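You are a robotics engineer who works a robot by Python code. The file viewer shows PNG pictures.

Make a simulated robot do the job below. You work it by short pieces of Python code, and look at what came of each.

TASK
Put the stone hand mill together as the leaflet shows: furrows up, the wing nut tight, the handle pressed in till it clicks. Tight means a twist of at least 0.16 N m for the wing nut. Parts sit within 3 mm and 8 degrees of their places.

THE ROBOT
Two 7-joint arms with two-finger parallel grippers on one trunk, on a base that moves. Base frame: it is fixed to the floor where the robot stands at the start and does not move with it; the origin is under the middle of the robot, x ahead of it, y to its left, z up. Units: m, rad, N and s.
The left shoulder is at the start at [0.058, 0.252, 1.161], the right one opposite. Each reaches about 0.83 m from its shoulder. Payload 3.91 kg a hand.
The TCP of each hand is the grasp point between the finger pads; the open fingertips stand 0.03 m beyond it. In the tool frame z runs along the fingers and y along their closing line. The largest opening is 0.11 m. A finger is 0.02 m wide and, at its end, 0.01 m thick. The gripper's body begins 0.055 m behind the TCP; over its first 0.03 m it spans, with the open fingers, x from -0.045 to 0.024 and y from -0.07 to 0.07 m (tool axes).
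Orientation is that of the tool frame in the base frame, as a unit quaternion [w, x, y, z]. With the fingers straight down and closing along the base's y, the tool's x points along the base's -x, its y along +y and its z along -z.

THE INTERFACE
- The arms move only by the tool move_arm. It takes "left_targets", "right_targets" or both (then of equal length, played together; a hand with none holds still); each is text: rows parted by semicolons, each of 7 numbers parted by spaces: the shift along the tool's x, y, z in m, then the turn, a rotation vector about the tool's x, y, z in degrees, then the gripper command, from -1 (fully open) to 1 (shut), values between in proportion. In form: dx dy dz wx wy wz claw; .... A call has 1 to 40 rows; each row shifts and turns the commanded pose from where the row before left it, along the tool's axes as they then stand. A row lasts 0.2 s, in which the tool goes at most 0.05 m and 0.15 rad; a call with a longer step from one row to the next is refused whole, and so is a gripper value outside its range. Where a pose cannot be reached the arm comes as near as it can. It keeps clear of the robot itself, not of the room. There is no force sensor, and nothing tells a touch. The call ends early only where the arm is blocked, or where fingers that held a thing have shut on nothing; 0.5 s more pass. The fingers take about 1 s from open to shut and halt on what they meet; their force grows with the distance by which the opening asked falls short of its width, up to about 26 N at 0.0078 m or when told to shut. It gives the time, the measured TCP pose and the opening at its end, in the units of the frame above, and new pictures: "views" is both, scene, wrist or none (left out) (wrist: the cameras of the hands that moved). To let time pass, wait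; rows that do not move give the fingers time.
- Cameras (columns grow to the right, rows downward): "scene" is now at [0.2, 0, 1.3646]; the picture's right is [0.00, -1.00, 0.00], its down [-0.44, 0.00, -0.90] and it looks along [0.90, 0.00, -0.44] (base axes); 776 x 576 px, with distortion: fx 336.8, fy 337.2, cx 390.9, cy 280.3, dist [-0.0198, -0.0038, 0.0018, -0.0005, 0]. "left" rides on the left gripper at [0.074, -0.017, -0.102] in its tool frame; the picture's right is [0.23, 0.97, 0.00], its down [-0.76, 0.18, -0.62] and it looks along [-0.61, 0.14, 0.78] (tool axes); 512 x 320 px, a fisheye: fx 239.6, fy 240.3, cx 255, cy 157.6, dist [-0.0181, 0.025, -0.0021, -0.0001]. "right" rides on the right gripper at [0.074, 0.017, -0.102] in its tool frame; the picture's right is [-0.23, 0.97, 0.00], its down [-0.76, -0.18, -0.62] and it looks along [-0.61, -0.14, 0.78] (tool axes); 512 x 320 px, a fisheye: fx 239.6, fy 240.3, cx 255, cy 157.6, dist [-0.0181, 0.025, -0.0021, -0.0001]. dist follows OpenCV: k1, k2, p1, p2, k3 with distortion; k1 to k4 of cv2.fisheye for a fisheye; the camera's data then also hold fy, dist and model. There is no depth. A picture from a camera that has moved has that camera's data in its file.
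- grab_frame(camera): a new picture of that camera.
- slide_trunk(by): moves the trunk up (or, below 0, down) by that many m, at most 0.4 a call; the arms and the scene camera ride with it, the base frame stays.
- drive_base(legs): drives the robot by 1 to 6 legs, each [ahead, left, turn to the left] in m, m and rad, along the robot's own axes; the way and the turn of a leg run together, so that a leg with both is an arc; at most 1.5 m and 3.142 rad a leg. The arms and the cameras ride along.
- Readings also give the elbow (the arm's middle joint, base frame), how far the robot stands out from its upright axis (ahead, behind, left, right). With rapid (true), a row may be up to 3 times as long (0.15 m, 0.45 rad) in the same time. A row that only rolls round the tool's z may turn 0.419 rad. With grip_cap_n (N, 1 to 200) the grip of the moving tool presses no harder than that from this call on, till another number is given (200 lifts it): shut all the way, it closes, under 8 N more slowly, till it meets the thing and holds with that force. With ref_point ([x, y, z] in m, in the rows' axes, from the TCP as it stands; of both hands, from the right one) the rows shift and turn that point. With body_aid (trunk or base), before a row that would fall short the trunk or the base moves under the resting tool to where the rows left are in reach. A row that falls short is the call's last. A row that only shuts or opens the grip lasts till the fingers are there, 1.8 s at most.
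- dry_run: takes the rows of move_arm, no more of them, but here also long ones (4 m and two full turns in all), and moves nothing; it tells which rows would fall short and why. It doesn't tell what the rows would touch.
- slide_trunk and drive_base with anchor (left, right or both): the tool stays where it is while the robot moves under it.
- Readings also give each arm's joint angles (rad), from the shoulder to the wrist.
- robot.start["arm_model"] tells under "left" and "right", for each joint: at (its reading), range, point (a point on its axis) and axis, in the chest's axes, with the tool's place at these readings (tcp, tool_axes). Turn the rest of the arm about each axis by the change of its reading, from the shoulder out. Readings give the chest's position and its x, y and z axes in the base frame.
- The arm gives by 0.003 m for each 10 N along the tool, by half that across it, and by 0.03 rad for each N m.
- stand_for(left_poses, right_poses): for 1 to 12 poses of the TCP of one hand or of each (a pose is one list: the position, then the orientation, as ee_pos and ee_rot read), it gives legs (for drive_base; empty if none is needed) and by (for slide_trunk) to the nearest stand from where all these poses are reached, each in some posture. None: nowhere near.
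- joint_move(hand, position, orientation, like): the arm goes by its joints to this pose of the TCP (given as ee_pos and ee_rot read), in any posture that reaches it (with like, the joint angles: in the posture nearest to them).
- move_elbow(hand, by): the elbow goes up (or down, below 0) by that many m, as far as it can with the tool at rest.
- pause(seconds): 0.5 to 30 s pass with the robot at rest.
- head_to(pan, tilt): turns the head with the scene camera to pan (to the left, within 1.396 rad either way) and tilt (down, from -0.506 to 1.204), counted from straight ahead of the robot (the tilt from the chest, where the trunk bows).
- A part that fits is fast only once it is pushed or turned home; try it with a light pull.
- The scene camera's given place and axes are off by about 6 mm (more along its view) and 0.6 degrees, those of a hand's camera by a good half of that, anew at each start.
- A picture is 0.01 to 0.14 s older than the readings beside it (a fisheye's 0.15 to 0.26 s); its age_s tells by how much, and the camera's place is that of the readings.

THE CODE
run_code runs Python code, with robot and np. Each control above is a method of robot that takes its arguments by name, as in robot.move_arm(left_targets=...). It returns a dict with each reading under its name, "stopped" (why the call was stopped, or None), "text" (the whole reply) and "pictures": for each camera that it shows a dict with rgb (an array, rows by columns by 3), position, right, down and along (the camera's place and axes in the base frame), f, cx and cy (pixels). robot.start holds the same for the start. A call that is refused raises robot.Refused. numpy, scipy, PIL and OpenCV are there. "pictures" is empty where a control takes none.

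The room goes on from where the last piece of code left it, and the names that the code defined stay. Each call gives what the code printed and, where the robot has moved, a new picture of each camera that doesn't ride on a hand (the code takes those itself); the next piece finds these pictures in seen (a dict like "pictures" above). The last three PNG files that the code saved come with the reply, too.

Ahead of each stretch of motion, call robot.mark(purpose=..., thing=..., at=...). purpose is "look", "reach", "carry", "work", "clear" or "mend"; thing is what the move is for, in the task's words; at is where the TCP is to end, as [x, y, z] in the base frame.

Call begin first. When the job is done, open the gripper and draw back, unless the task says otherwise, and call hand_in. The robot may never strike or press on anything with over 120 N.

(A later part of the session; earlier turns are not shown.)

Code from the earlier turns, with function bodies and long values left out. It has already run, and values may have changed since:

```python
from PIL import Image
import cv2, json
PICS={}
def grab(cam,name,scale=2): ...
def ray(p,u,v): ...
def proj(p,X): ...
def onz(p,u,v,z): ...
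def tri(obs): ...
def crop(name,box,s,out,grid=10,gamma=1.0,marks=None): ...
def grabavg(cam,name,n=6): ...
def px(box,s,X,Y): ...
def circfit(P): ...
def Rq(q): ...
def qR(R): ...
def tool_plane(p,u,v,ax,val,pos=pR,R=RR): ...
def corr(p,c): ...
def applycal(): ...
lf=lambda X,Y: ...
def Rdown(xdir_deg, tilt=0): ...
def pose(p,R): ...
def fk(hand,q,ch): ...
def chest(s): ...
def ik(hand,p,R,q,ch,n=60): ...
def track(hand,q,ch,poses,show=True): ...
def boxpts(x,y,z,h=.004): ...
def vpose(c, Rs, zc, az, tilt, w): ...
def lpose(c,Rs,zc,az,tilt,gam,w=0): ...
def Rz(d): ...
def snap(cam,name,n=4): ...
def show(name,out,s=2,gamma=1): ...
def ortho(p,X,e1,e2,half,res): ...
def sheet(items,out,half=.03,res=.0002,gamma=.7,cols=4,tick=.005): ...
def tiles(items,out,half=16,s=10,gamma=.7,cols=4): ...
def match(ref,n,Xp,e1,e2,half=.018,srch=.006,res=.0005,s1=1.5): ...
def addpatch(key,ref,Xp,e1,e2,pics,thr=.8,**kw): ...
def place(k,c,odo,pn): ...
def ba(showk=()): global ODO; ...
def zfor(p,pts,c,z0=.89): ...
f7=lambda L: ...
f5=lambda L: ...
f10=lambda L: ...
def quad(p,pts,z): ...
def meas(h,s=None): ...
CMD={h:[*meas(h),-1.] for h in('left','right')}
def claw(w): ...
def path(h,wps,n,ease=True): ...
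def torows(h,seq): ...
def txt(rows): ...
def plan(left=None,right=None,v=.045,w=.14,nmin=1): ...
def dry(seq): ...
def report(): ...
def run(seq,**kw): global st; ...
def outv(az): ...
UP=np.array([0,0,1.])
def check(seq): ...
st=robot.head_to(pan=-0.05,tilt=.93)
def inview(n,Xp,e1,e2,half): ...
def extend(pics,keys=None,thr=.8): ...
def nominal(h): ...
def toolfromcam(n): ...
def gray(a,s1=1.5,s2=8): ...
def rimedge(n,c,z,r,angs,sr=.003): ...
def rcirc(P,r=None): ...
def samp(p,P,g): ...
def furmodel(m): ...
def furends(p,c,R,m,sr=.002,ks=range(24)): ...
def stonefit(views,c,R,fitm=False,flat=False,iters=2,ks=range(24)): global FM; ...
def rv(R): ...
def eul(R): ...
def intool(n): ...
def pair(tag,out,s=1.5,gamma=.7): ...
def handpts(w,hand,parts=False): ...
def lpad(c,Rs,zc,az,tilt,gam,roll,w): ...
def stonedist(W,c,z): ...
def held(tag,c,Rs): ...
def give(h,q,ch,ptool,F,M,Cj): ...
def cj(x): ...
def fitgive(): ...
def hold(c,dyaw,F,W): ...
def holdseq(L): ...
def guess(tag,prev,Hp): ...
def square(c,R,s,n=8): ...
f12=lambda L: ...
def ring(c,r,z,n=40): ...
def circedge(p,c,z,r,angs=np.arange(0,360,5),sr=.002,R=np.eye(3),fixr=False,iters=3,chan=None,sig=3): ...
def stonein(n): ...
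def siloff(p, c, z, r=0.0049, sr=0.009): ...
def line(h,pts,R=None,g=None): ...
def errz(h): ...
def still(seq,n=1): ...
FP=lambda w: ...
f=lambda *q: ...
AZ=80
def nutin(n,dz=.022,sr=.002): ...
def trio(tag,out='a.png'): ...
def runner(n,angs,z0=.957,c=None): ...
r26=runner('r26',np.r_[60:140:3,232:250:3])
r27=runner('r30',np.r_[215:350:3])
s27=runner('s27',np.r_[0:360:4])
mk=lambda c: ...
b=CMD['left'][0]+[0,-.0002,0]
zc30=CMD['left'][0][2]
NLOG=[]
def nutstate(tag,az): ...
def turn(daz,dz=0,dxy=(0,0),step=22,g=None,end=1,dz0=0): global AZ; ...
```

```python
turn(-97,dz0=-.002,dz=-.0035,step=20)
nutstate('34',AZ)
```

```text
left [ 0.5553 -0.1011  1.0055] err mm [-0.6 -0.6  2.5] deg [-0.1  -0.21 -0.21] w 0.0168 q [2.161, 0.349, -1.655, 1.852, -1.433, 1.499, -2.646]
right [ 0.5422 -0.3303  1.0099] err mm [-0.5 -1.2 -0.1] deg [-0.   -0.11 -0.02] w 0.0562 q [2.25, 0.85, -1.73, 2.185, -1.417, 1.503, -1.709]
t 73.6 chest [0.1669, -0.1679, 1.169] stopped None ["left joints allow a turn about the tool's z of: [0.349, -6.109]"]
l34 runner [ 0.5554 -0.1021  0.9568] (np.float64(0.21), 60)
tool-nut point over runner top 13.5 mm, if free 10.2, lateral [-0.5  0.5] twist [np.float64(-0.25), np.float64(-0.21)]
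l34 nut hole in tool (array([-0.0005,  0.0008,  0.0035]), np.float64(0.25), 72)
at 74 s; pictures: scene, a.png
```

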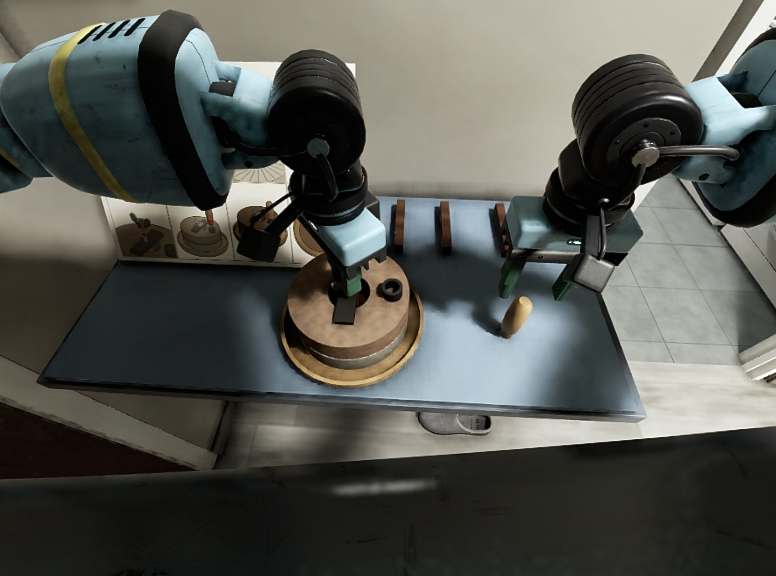

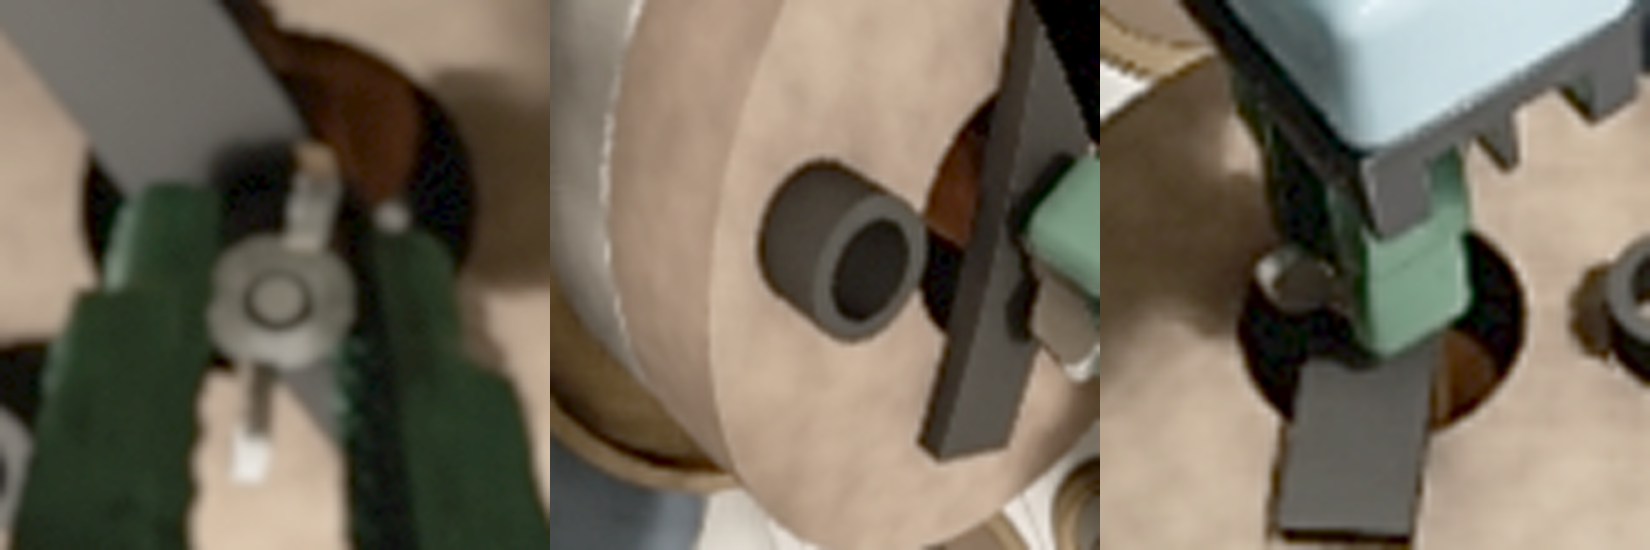

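```python
def regrip(back,up):
    b=CMD['left'][0]+UP*up;R=CMD['left'][1];g=claw(.054)
    global AZ
    n=int(np.ceil(back/23.5))
    S_=[(b,R,1),(b,R,g)]+[(b,Rdown(AZ+back*i/n),g) for i in range(1,n+1)]
    run(still({'left':S_}));AZ+=back
regrip(338,.003)
snap('left','l35');snap('right','r35');snap('scene','s35',n=2);trio('35')
```

```text
left [ 0.5572 -0.1013  1.0052] err mm [ 1.3 -0.8 -0.8] deg [ 0.05  0.25 -0.31] w 0.0538 q [2.683, 0.136, -2.25, 1.841, -0.925, 0.963, 3.011]
right [ 0.543  -0.3298  1.01  ] err mm [ 0.3 -0.7  0. ] deg [-0.   -0.11 -0.02] w 0.0562 q [2.251, 0.85, -1.728, 2.187, -1.415, 1.504, -1.709]
t 78.1 chest [0.1677, -0.1676, 1.1678] stopped None ["left joints allow a turn about the tool's z of: [6.109, -0.175]"]
at 78 s; pictures: scene, a.png
```

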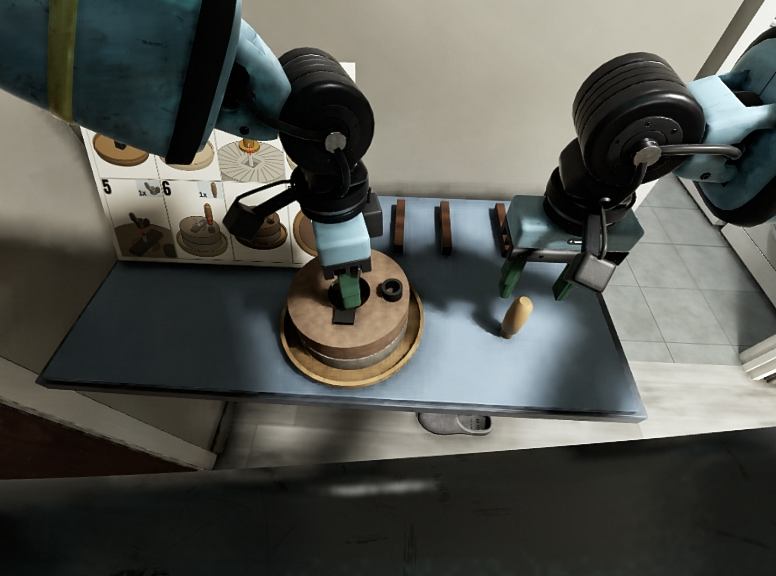

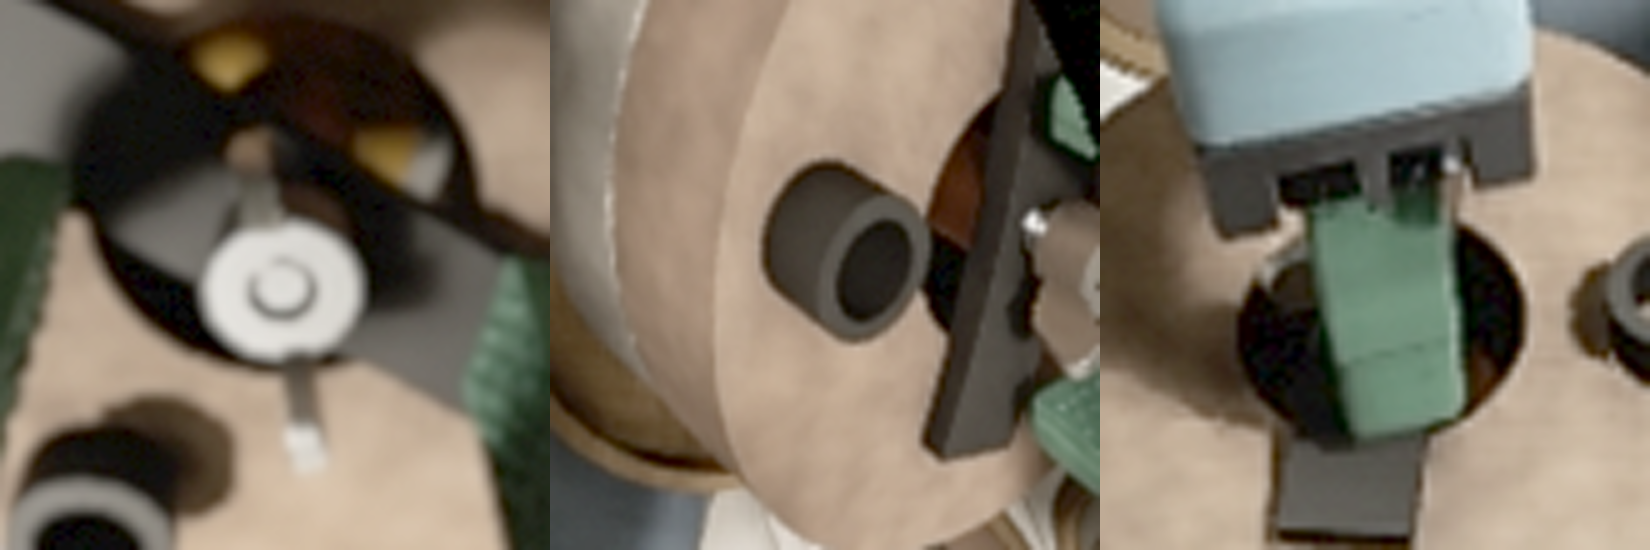

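```python
run(still(line('left',[CMD['left'][0]],g=1),0))
nutstate('36',AZ)
turn(-66,dz=-.001)
nutstate('37',AZ)
```

```text
left [ 0.5554 -0.1024  1.0041] err mm [-0.5 -1.9 -1.9] deg [ 0.05  0.25 -0.47] w 0.0158 q [2.683, 0.136, -2.25, 1.843, -0.925, 0.963, 3.011]
right [ 0.5424 -0.3304  1.0101] err mm [-0.3 -1.3  0.1] deg [-0.   -0.11 -0.02] w 0.0562 q [2.251, 0.85, -1.728, 2.187, -1.415, 1.504, -1.709]
t 78.9 chest [0.1684, -0.1677, 1.1686] stopped None ["left joints allow a turn about the tool's z of: [6.109, -0.175]"]
l36 runner [ 0.5566 -0.1026  0.9577] (np.float64(0.11), 59)
tool-nut point over runner top 13.6 mm, if free 13.2, lateral [-0.7 -0.3] twist [np.float64(-0.34), np.float64(-0.47)]
l36 nut hole in tool (array([0.0008, 0.001 , 0.0035]), np.float64(0.19), 72)
left [ 0.5541 -0.1011  1.0039] err mm [-1.8 -0.6 -1.1] deg [-0.12  0.32 -0.01] w 0.0158 q [2.538, 0.234, -2.082, 1.847, -1.108, 1.115, 1.977]
right [ 0.5422 -0.3302  1.0102] err mm [-0.5 -1.1  0.2] deg [-0.   -0.11 -0.02] w 0.0562 q [2.25, 0.85, -1.728, 2.185, -1.417, 1.503, -1.709]
t 79.9 chest [0.1679, -0.1676, 1.1689] stopped None ["left joints allow a turn about the tool's z of: [5.061, -1.396]"]
l37 runner [ 0.557  -0.1028  0.9571] (np.float64(0.19), 60)
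tool-nut point over runner top 13.1 mm, if free 12.2, lateral [-1.5  0.3] twist [np.float64(-0.05), np.float64(-0.01)]
l37 nut hole in tool (array([0.0013, 0.0005, 0.0042]), np.float64(0.11), 72)
at 80 s; pictures: scene, a.png
```

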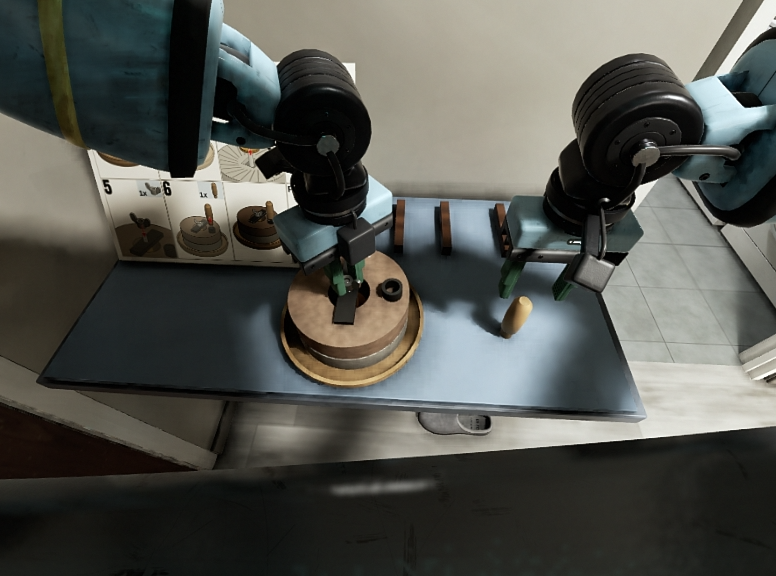

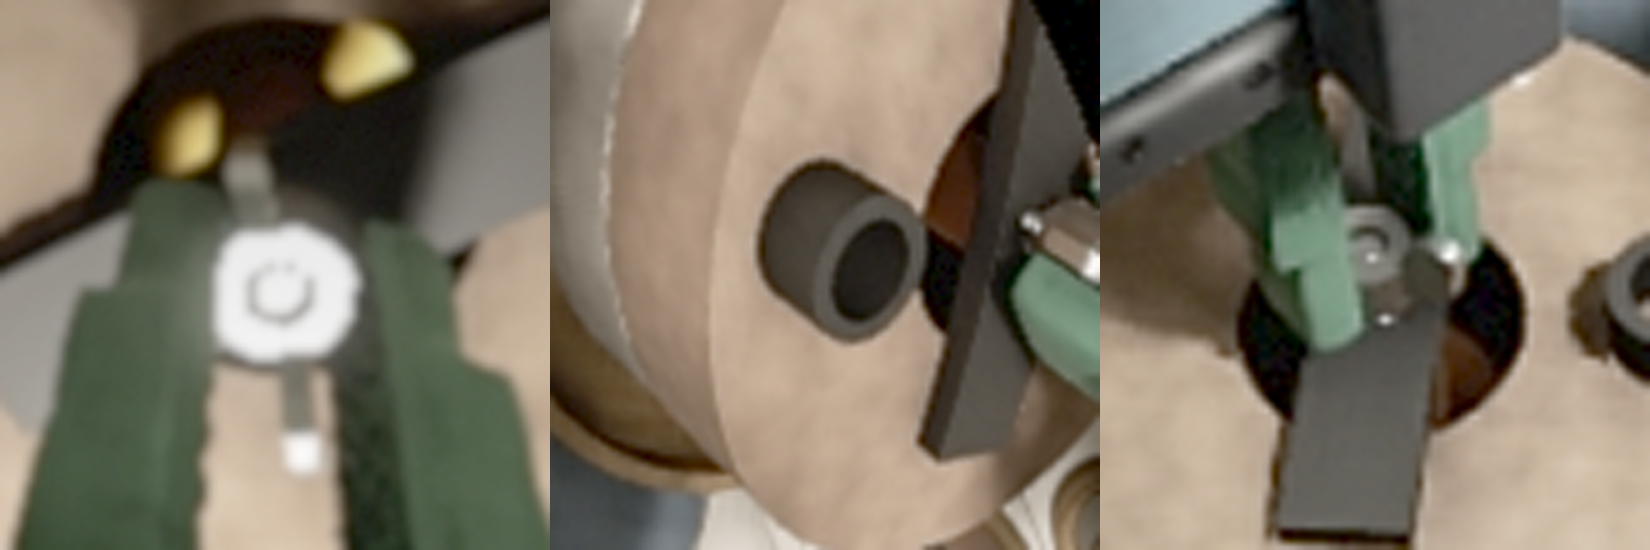

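```python
def twist(): return rv(meas('left')[1]@CMD['left'][1].T)[2]+.23
def report():
    for h in RH:
        p,R=meas(h);print(h,p,'err mm',((p-CMD[h][0])*1000).round(1),'deg',rv(R@CMD[h][1].T),'w',st[h+'_gripper_width'],'q7',st[h+'_joint angles'][6],'t',st['time'],'stopped',st['stopped'],[l for l in st['text'].split('\n') if l.split(':')[0] not in robot.start and 'allow' not in l])
RH=['left']
for i,tag in enumerate(('38','39','40')):
    turn(-91,dz=-.0006,step=23);nutstate(tag,AZ)
    if twist()>.5 or NLOG[-1][2]<.0105:break
print(AZ,runner('s'+tag,np.r_[70:280:3]))
```

```text
left [ 0.5543 -0.0999  1.0048] err mm [-1.6  0.6  0.4] deg [ 0.1   0.21 -0.29] w 0.0158 q7 0.456 t 81.2 stopped None []
l38 runner [ 0.5554 -0.1026  0.957 ] (np.float64(0.2), 59)
tool-nut point over runner top 13.2 mm, if free 11.6, lateral [-1.3  1.6] twist [np.float64(-0.36), np.float64(-0.29)]
l38 nut hole in tool (array([ 0.0028, -0.0017,  0.0047]), np.float64(0.48), 66)
left [ 0.5544 -0.1012  1.0045] err mm [-1.5 -0.7  0.7] deg [ 0.   -0.36 -0.08] w 0.0158 q7 -1.094 t 82.4 stopped None []
l39 runner [ 0.5571 -0.103   0.9576] (np.float64(0.1), 61)
tool-nut point over runner top 12.4 mm, if free 11.0, lateral [-0.1  1.2] twist [np.float64(-0.21), np.float64(-0.08)]
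l39 nut hole in tool (array([0.0012, 0.0005, 0.0028]), np.float64(0.07), 72)
left [ 0.5549 -0.102   1.0038] err mm [-1.  -1.5  0.6] deg [-0.26 -0.   -0.39] w 0.0158 q7 -2.674 t 83.8 stopped None []
l40 runner [ 0.5566 -0.1014  0.9571] (np.float64(0.28), 61)
tool-nut point over runner top 12.6 mm, if free 10.4, lateral [-0.1 -0.2] twist [np.float64(-0.4), np.float64(-0.39)]
l40 nut hole in tool (array([0.0002, 0.0006, 0.0034]), np.float64(0.34), 72)
s40 runner [ 0.5555 -0.1023  0.9579] (np.float64(0.1), 70)
-233 [ 0.5555 -0.1023  0.9579]
at 84 s; pictures: scene, a.png
```

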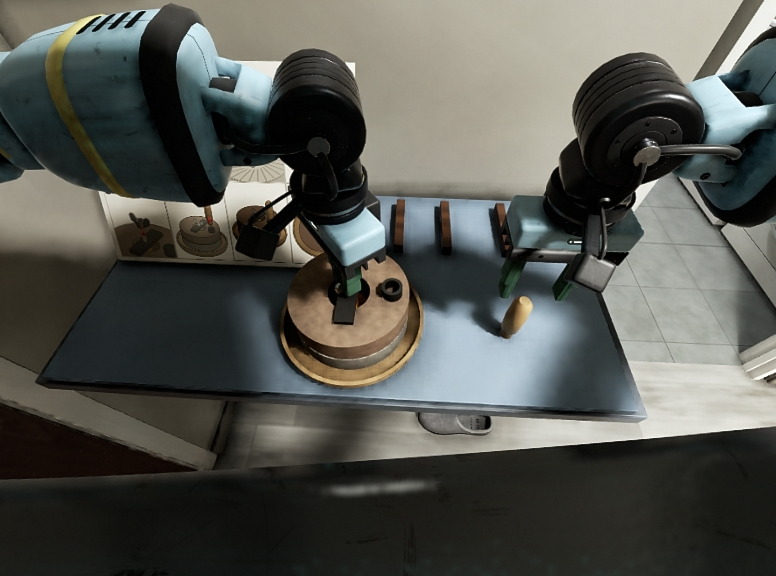

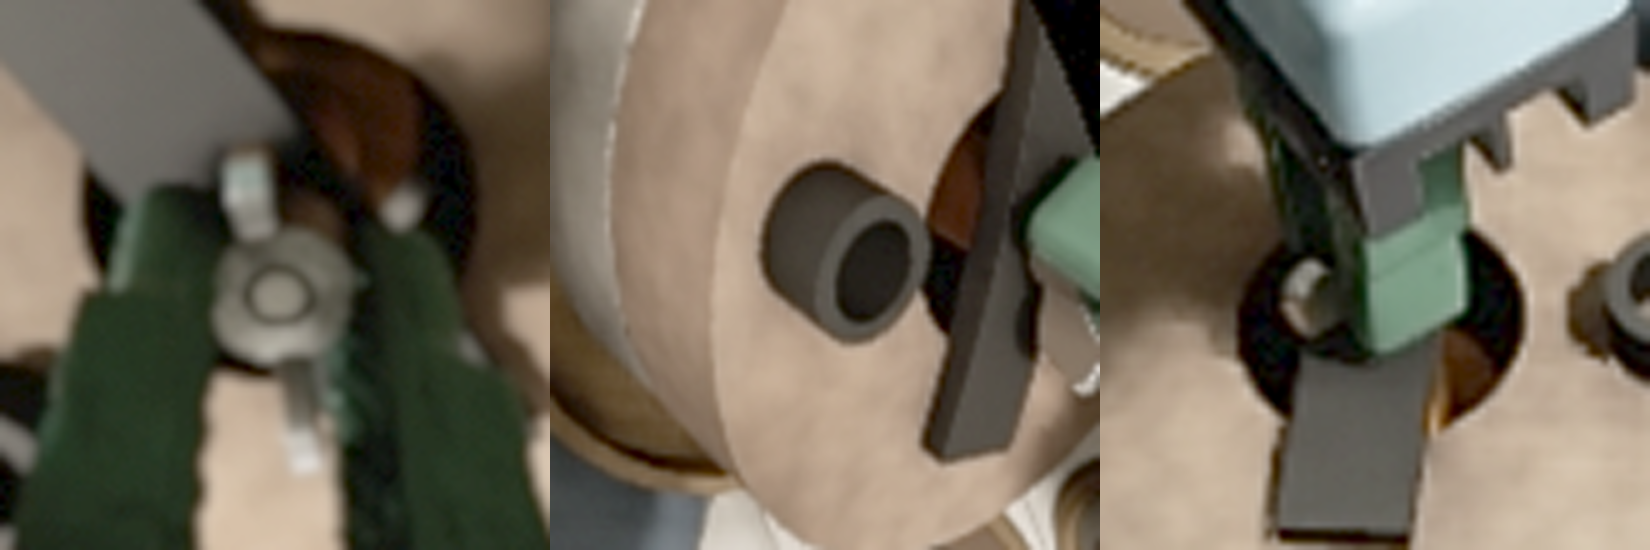

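```python
snap('left','l40',n=16)
def strip(names,box,s,out,gamma=.6):
    x0,y0,x1,y1=box
    Image.fromarray(np.hstack([cv2.resize((255*(PICS[n]['rgb'][y0:y1,x0:x1]/255.)**gamma).astype(np.uint8),None,fx=s,fy=s,interpolation=cv2.INTER_CUBIC) for n in names])).save(out)
strip(['l33','l34','l40'],(236,100,276,140),14,'a.png')
strip(['r27','r33','r35','r37','r38','r39'],(484,66,512,110),10,'b.png')
strip(['l35','l37','l38','l39'],(236,98,276,138),10,'c.png')
```

```text
at 84 s; pictures: a.png, b.png, c.png
```

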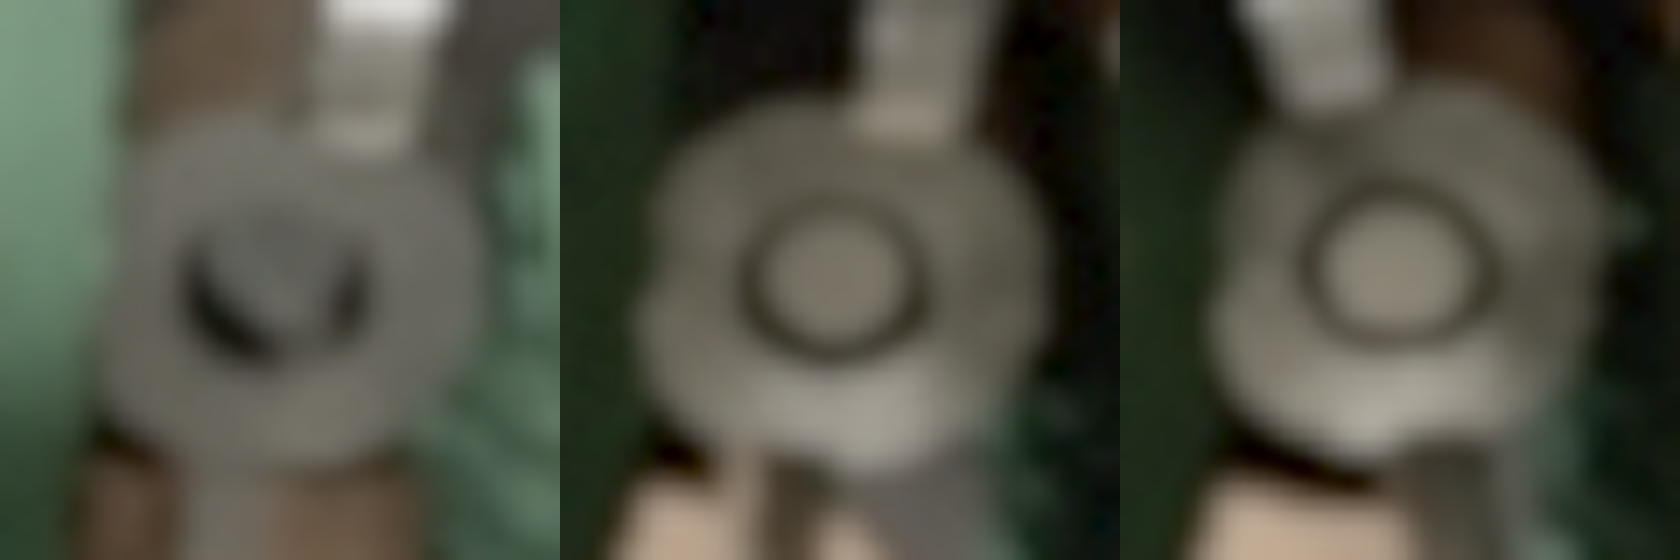

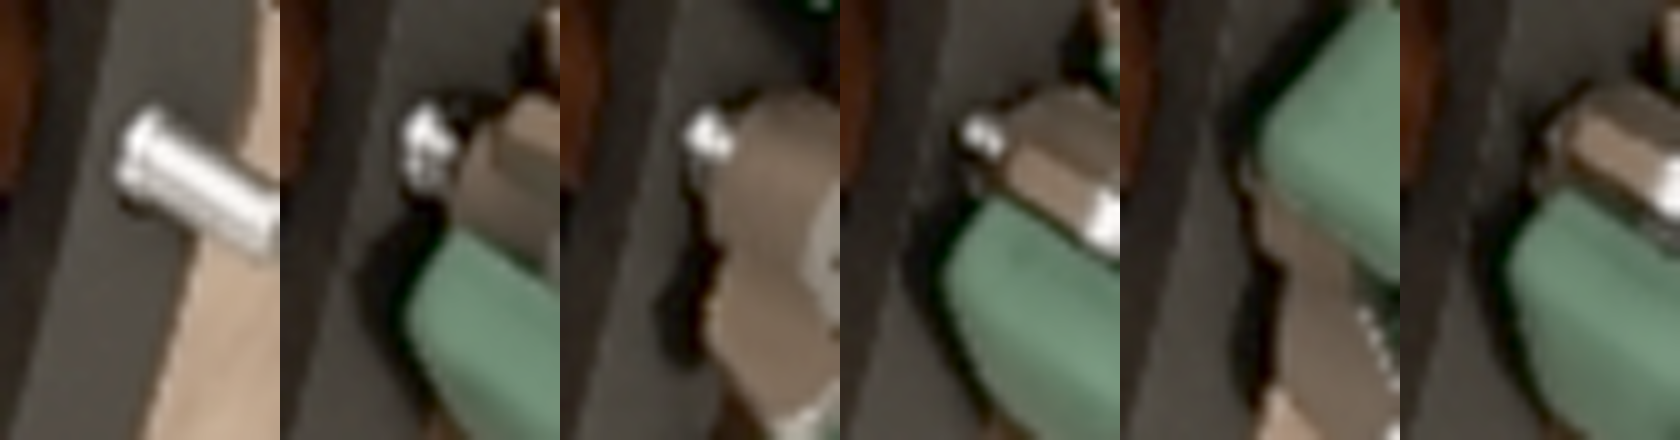

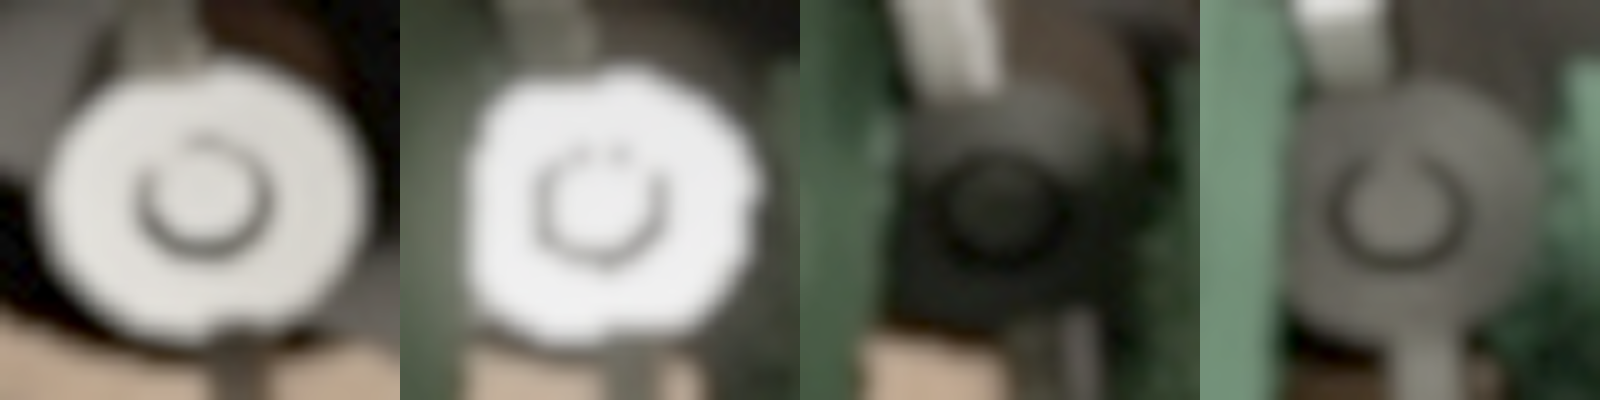

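```python
turn(-14,dz=0,end=0)
b=CMD['left'][0].copy();run(still(line('left',[b+.003*UP,b+.0055*UP])))
nutstate('41',AZ);print(st['text'].split('\n')[-1],st['left_joint angles'])
```

```text
left [ 0.5548 -0.1021  1.0037] err mm [-1.1 -1.6  0.5] deg [-0.19  0.13 -0.25] w 0.0158 q7 -2.913 t 84.3 stopped None []
left [ 0.5549 -0.1022  1.0038] err mm [-1.  -1.7 -4.9] deg [-0.06  0.32 -0.25] w 0.0158 q7 -2.915 t 85.0 stopped None []
l41 runner [ 0.5567 -0.1026  0.9574] (np.float64(0.23), 61)
tool-nut point over runner top 12.6 mm, if free 15.9, lateral [-0.4 -0.1] twist [np.float64(-0.31), np.float64(-0.25)]
l41 nut hole in tool (array([0.0003, 0.0008, 0.0035]), np.float64(0.17), 72)
head pan, tilt: [-0.051, 0.932] [2.182, 0.344, -1.676, 1.845, -1.41, 1.484, -2.915]
at 85 s; pictures: scene, a.png
```

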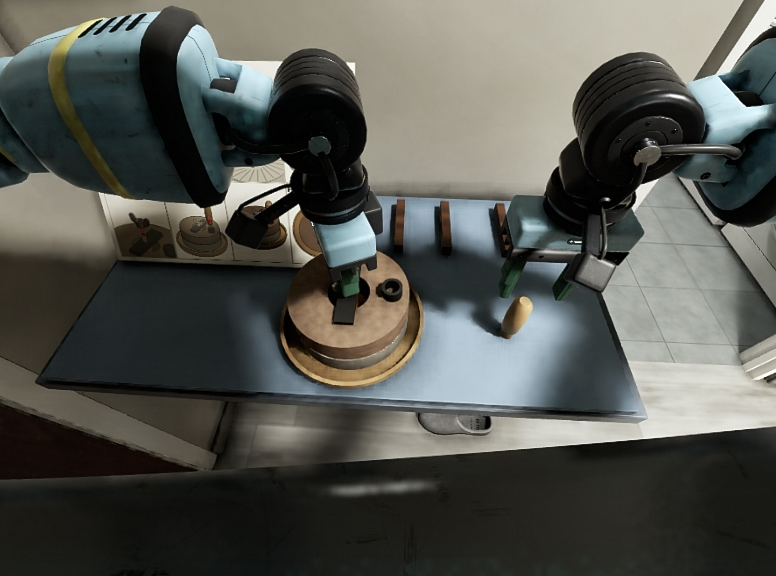

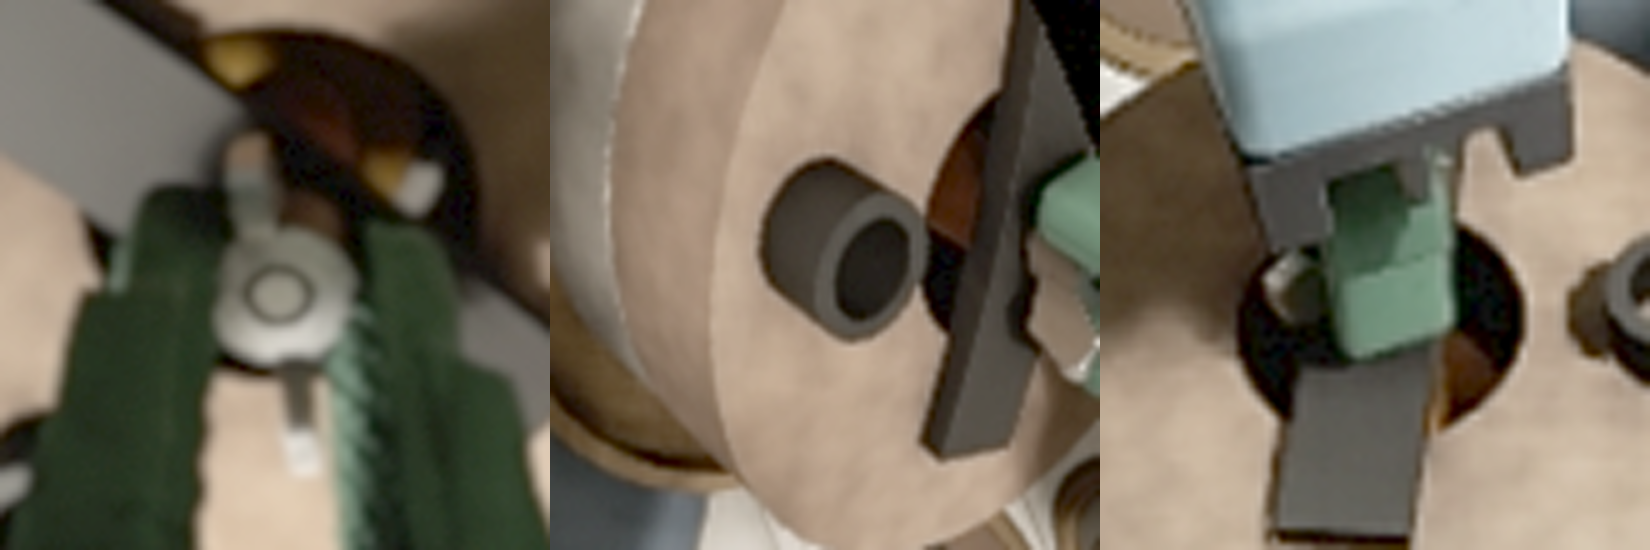

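```python
regrip(358,-.0033)
snap('left','l42',n=8);snap('right','r42',n=16);snap('scene','s42',n=2);trio('42')
rr=runner('r42',np.r_[215:350:3]);rl=runner('l42',np.r_[-55:30:3,135:230:3]+AZ-80);p,R=toolfromcam('l42');print('tool-runner',p+R@[0,0,.034]-rl)
for dz in(.021,.023,.025):print(dz,circedge(PICS['l42'],rl,rl[2]+dz,.0092,angs=np.r_[-15:100:3,165:280:3])[0]-[*rl[:2],0])
crop('r42',(482,62,512,108),18,'b.png',gamma=.55,marks=[ring(rr,.0102,rr[2]+.0065,60),ring(rr,.0102,rr[2]+.0125,60)])
crop('l42',(232,85,282,140),16,'c.png',gamma=.45,marks=[ring(rl,.0102,rl[2]+.0065,60),ring(rl,.0102,rl[2]+.0125,60)])
```

```text
left [ 0.5555 -0.102   1.0057] err mm [-0.4 -1.5  0.3] deg [ 0.12 -0.22 -0.06] w 0.0536 q7 3.016 t 89.9 stopped None []
r42 runner [ 0.5566 -0.1015  0.9561] (np.float64(0.1), 44)
l42 runner [ 0.555  -0.1024  0.9578] (np.float64(0.25), 60)
tool-runner [0.     0.0006 0.0146]
0.021 [ 0.0004 -0.001   0.0095]
0.023 [-0.0002 -0.      0.0093]
0.025 [-0.0008  0.0009  0.0092]
at 90 s; pictures: scene, a.png, b.png, c.png
```

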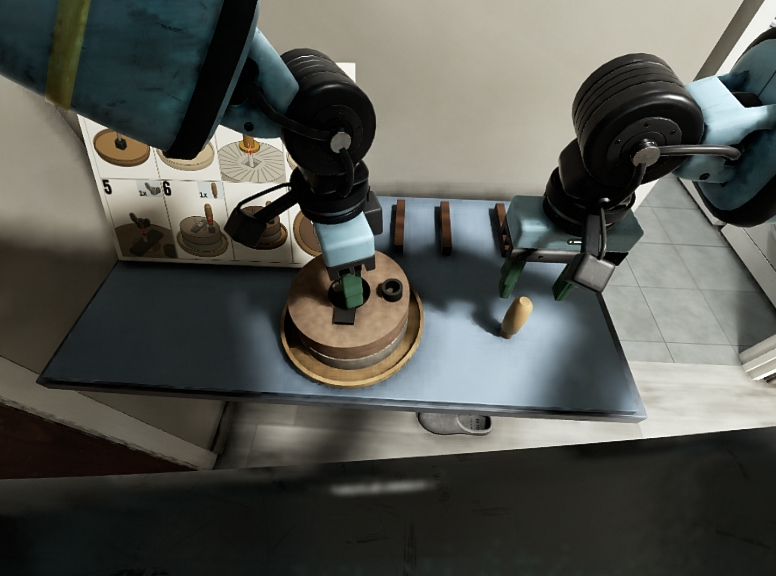

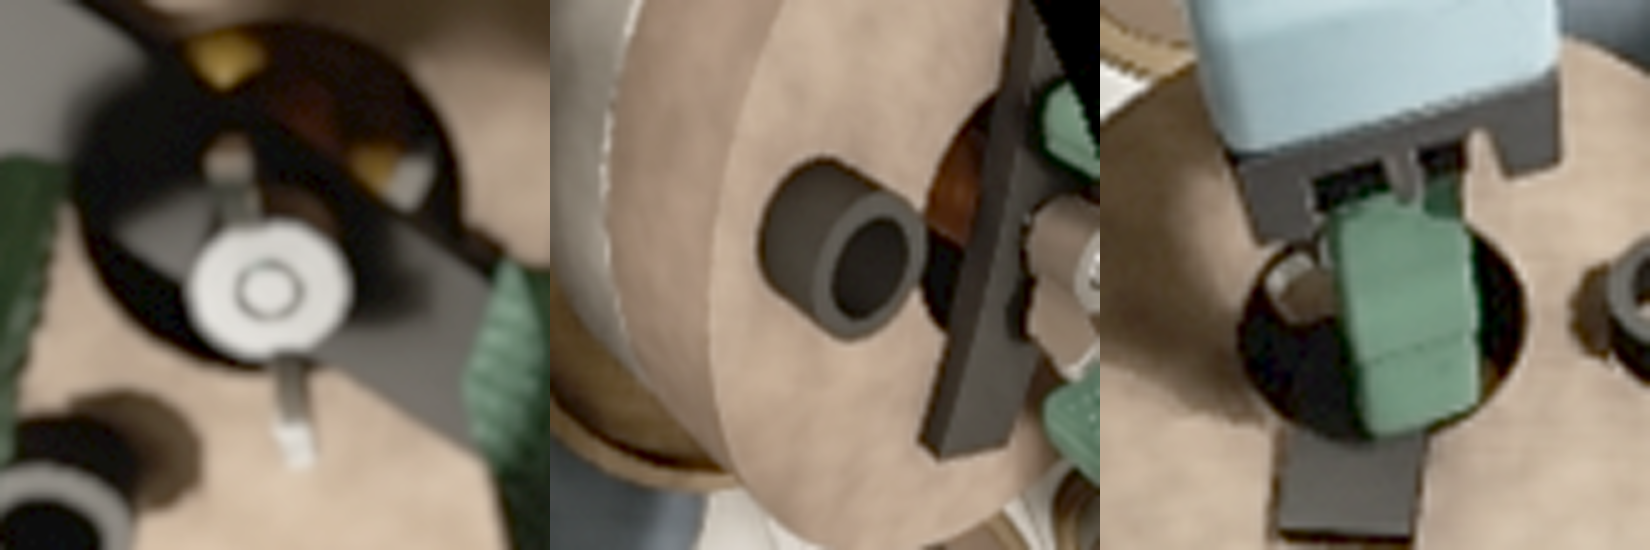

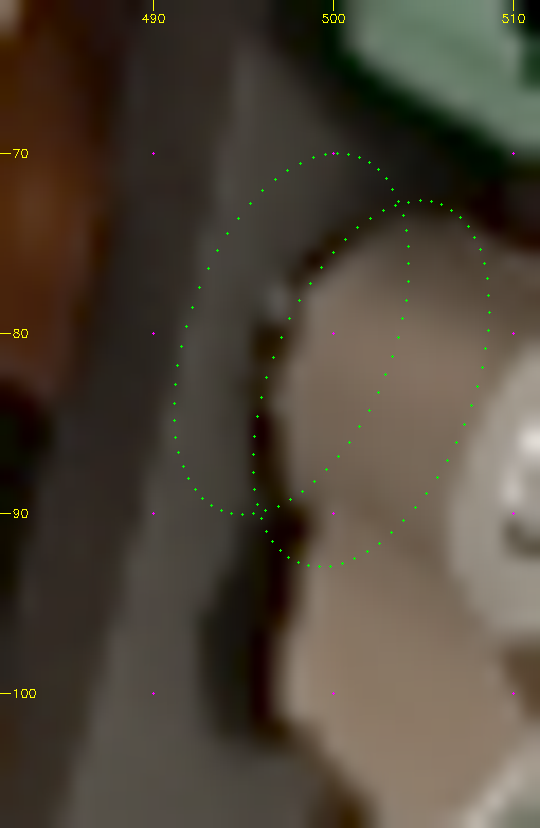

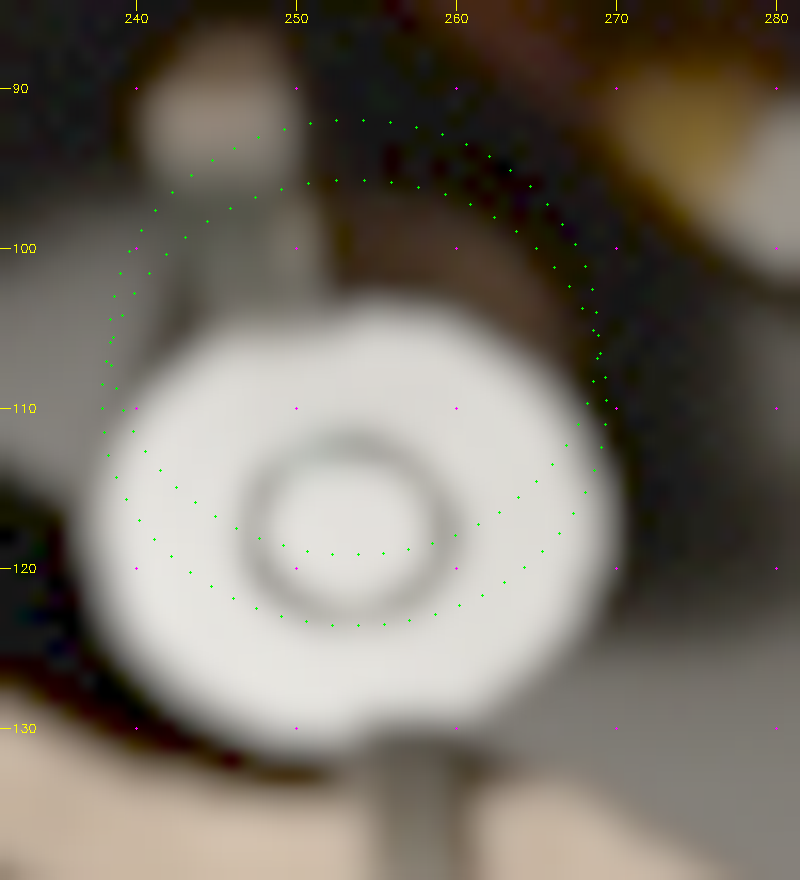

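```python
def nutz(tag):
    snap('left','l'+tag,n=4);snap('right','r'+tag,n=4);snap('scene','s'+tag,n=2)
    rl=runner('l'+tag,np.r_[-55:30:3,135:230:3]+AZ-80);p,R=toolfromcam('l'+tag);nb=p+R@[0,0,.034]-rl
    print(tag,'AZ',AZ,'tool pt %.1f free %.1f'%(nb[2]*1000,(.0267+CMD['left'][0][2]-zc30)*1000),'lat',(nb[:2]*1000).round(1),'twist',round(twist(),2));trio(tag);return nb[2]
b=CMD['left'][0]-.003*UP;R=CMD['left'][1]
run({'left':[(b,R,CMD['left'][2]),(b,R,1)]});nutz('43')
for tag in('44','45'):
    turn(-179,dz=0,step=23);nutz(tag)
    if twist()>.5:break
strip(['l41','l45'],(236,100,276,140),14,'b.png')
```

```text
left [ 0.5561 -0.1013  1.002 ] err mm [ 0.2 -0.8 -0.4] deg [ 0.03 -0.16 -0.22] w 0.0158 q7 3.016 t 90.8 stopped None []
l43 runner [ 0.5561 -0.1017  0.9562] (np.float64(0.22), 61)
43 AZ 111 tool pt 10.9 free 9.6 lat [-1.2 -0. ] twist 0.01
left [ 0.5545 -0.1003  1.0011] err mm [-1.4  0.2 -1.3] deg [ 0.03  0.25 -0.4 ] w 0.0155 q7 0.159 t 92.9 stopped None []
l44 runner [ 0.5552 -0.1021  0.9566] (np.float64(0.2), 61)
44 AZ -68 tool pt 10.3 free 9.6 lat [-0.5  1.7] twist -0.17
left [ 0.5554 -0.101   1.0014] err mm [-0.5 -0.5 -1. ] deg [-0.16 -0.03 -0.16] w 0.0155 q7 -2.913 t 95.4 stopped None []
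l45 runner [ 0.5559 -0.1027  0.9568] (np.float64(0.23), 61)
45 AZ -247 tool pt 10.0 free 9.6 lat [-1.1  0.1] twist 0.07
at 95 s; pictures: scene, a.png, b.png
```

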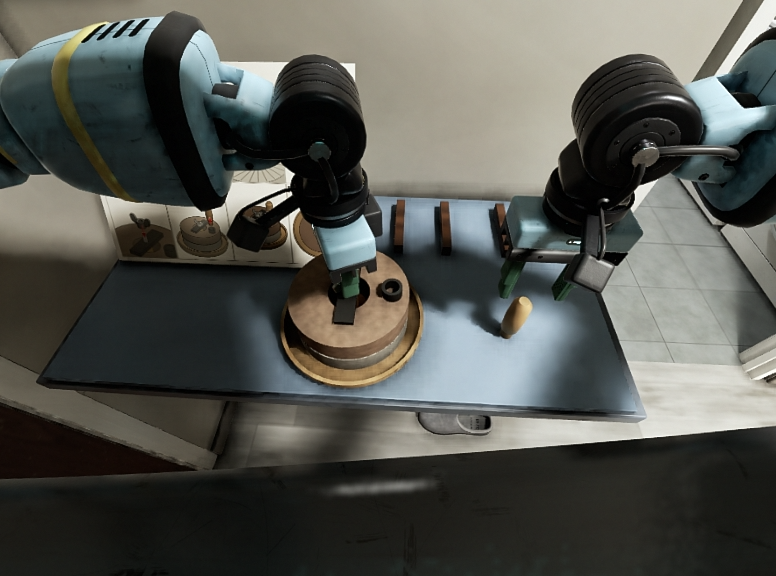

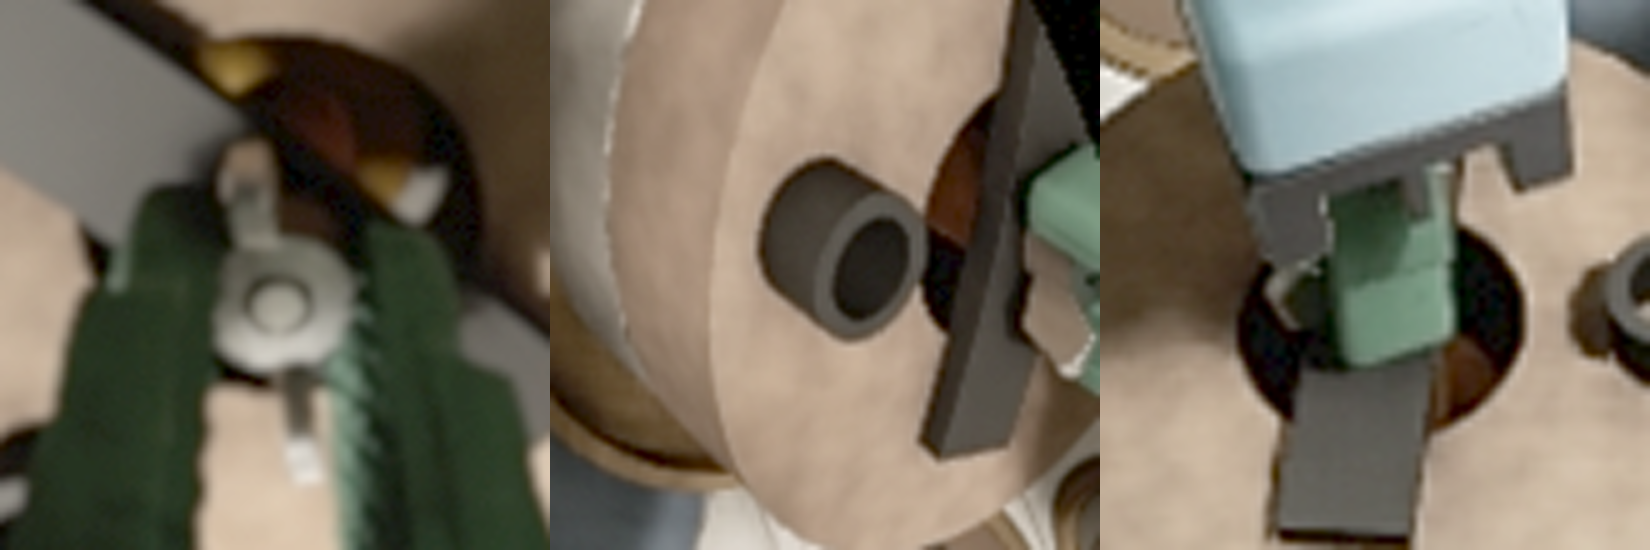

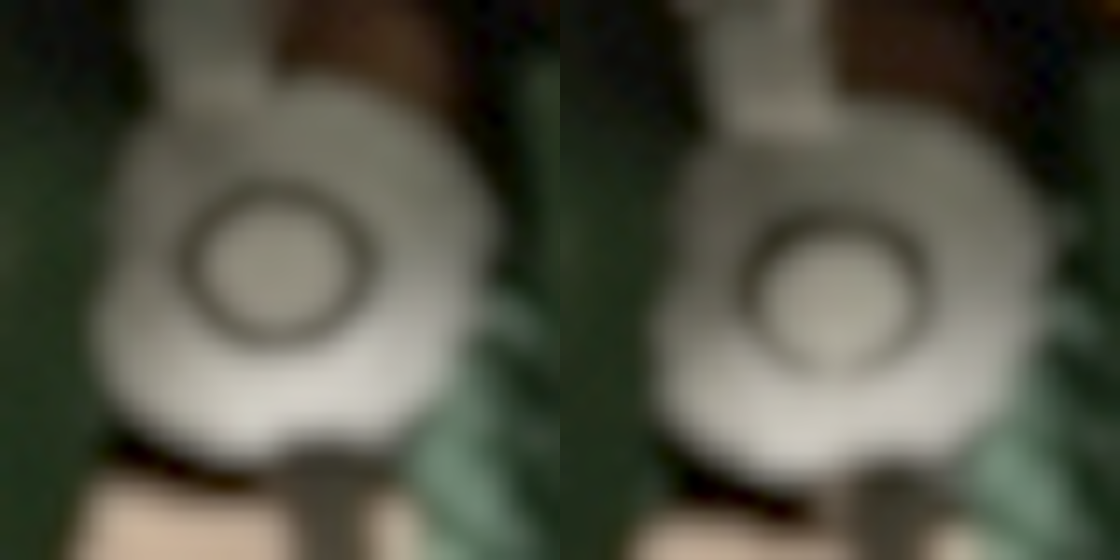

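```python
for n,c in(('r30',r27),('s27',s27),('r26',r26)):
    for dz in(.014,.016,.018):
        o=circedge(PICS[n],c+[-.002,-.056,0],c[2]+dz,.0088,sr=.002);print(n,dz,o[0]-[*c[:2],0],o[1])
print(circedge(PICS['r26'],r26+[-.002,-.056,0],r26[2],.013,angs=np.r_[130:200:3],fixr=False)[0]-[*r26[:2],0])
def stroke(tags,dz=-.001,back=359):
    regrip(back,0)
    b=CMD['left'][0];run(line('left',[b],g=1))
    n=len(tags)
    for tag in tags:
        turn(-back/n,dz=dz/n,step=23);z=nutz(tag)
        if twist()>.5:return False
    return True
```

```text
r30 0.014 [-0.0007 -0.0544  0.0094] 0.07
r30 0.016 [-0.0019 -0.0566  0.0092] 0.07
r30 0.018 [-0.0024 -0.0565  0.0111] 0.39
s27 0.014 [-0.0005 -0.0568  0.0093] 0.08
s27 0.016 [-0.0019 -0.0568  0.0093] 0.08
s27 0.018 [-0.0033 -0.0568  0.0092] 0.08
r26 0.014 [-0.0006 -0.0582  0.0094] 0.06
r26 0.016 [-0.0018 -0.0568  0.0092] 0.07
r26 0.018 [-0.003  -0.0555  0.009 ] 0.06
[-0.0014 -0.0571  0.0135]
at 95 s; pictures: none, as the robot has not moved
```

```python
ok=stroke(['46','47']);print(ok)
strip(['l41','l45','l47'],(236,100,276,140),12,'b.png')
```

```text
left [ 0.5564 -0.1012  1.0029] err mm [ 0.5 -0.7  0.5] deg [-0.06 -0.09 -0.24] w 0.0535 q7 3.007 t 100.8 stopped None []
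left [ 0.5554 -0.1016  1.0015] err mm [-0.5 -1.1 -0.9] deg [-0.06 -0.09 -0.24] w 0.0159 q7 3.007 t 101.6 stopped None []
left [ 0.5539 -0.0996  1.0018] err mm [-2.   0.9 -0.1] deg [ 0.    0.   -0.48] w 0.0157 q7 0.175 t 103.6 stopped None []
l46 runner [ 0.5558 -0.1021  0.9583] (np.float64(0.2), 59)
46 AZ -67.5 tool pt 10.5 free 9.1 lat [-0.6  2.2] twist -0.25
left [ 0.5538 -0.1025  1.0007] err mm [-2.1 -2.  -0.7] deg [-0.32 -0.48 -0.25] w 0.0157 q7 -2.909 t 105.6 stopped None []
l47 runner [ 0.5565 -0.1015  0.9566] (np.float64(0.22), 61)
47 AZ -247.0 tool pt 9.9 free 8.6 lat [-0.8 -0.1] twist -0.02
True
at 106 s; pictures: scene, a.png, b.png
```

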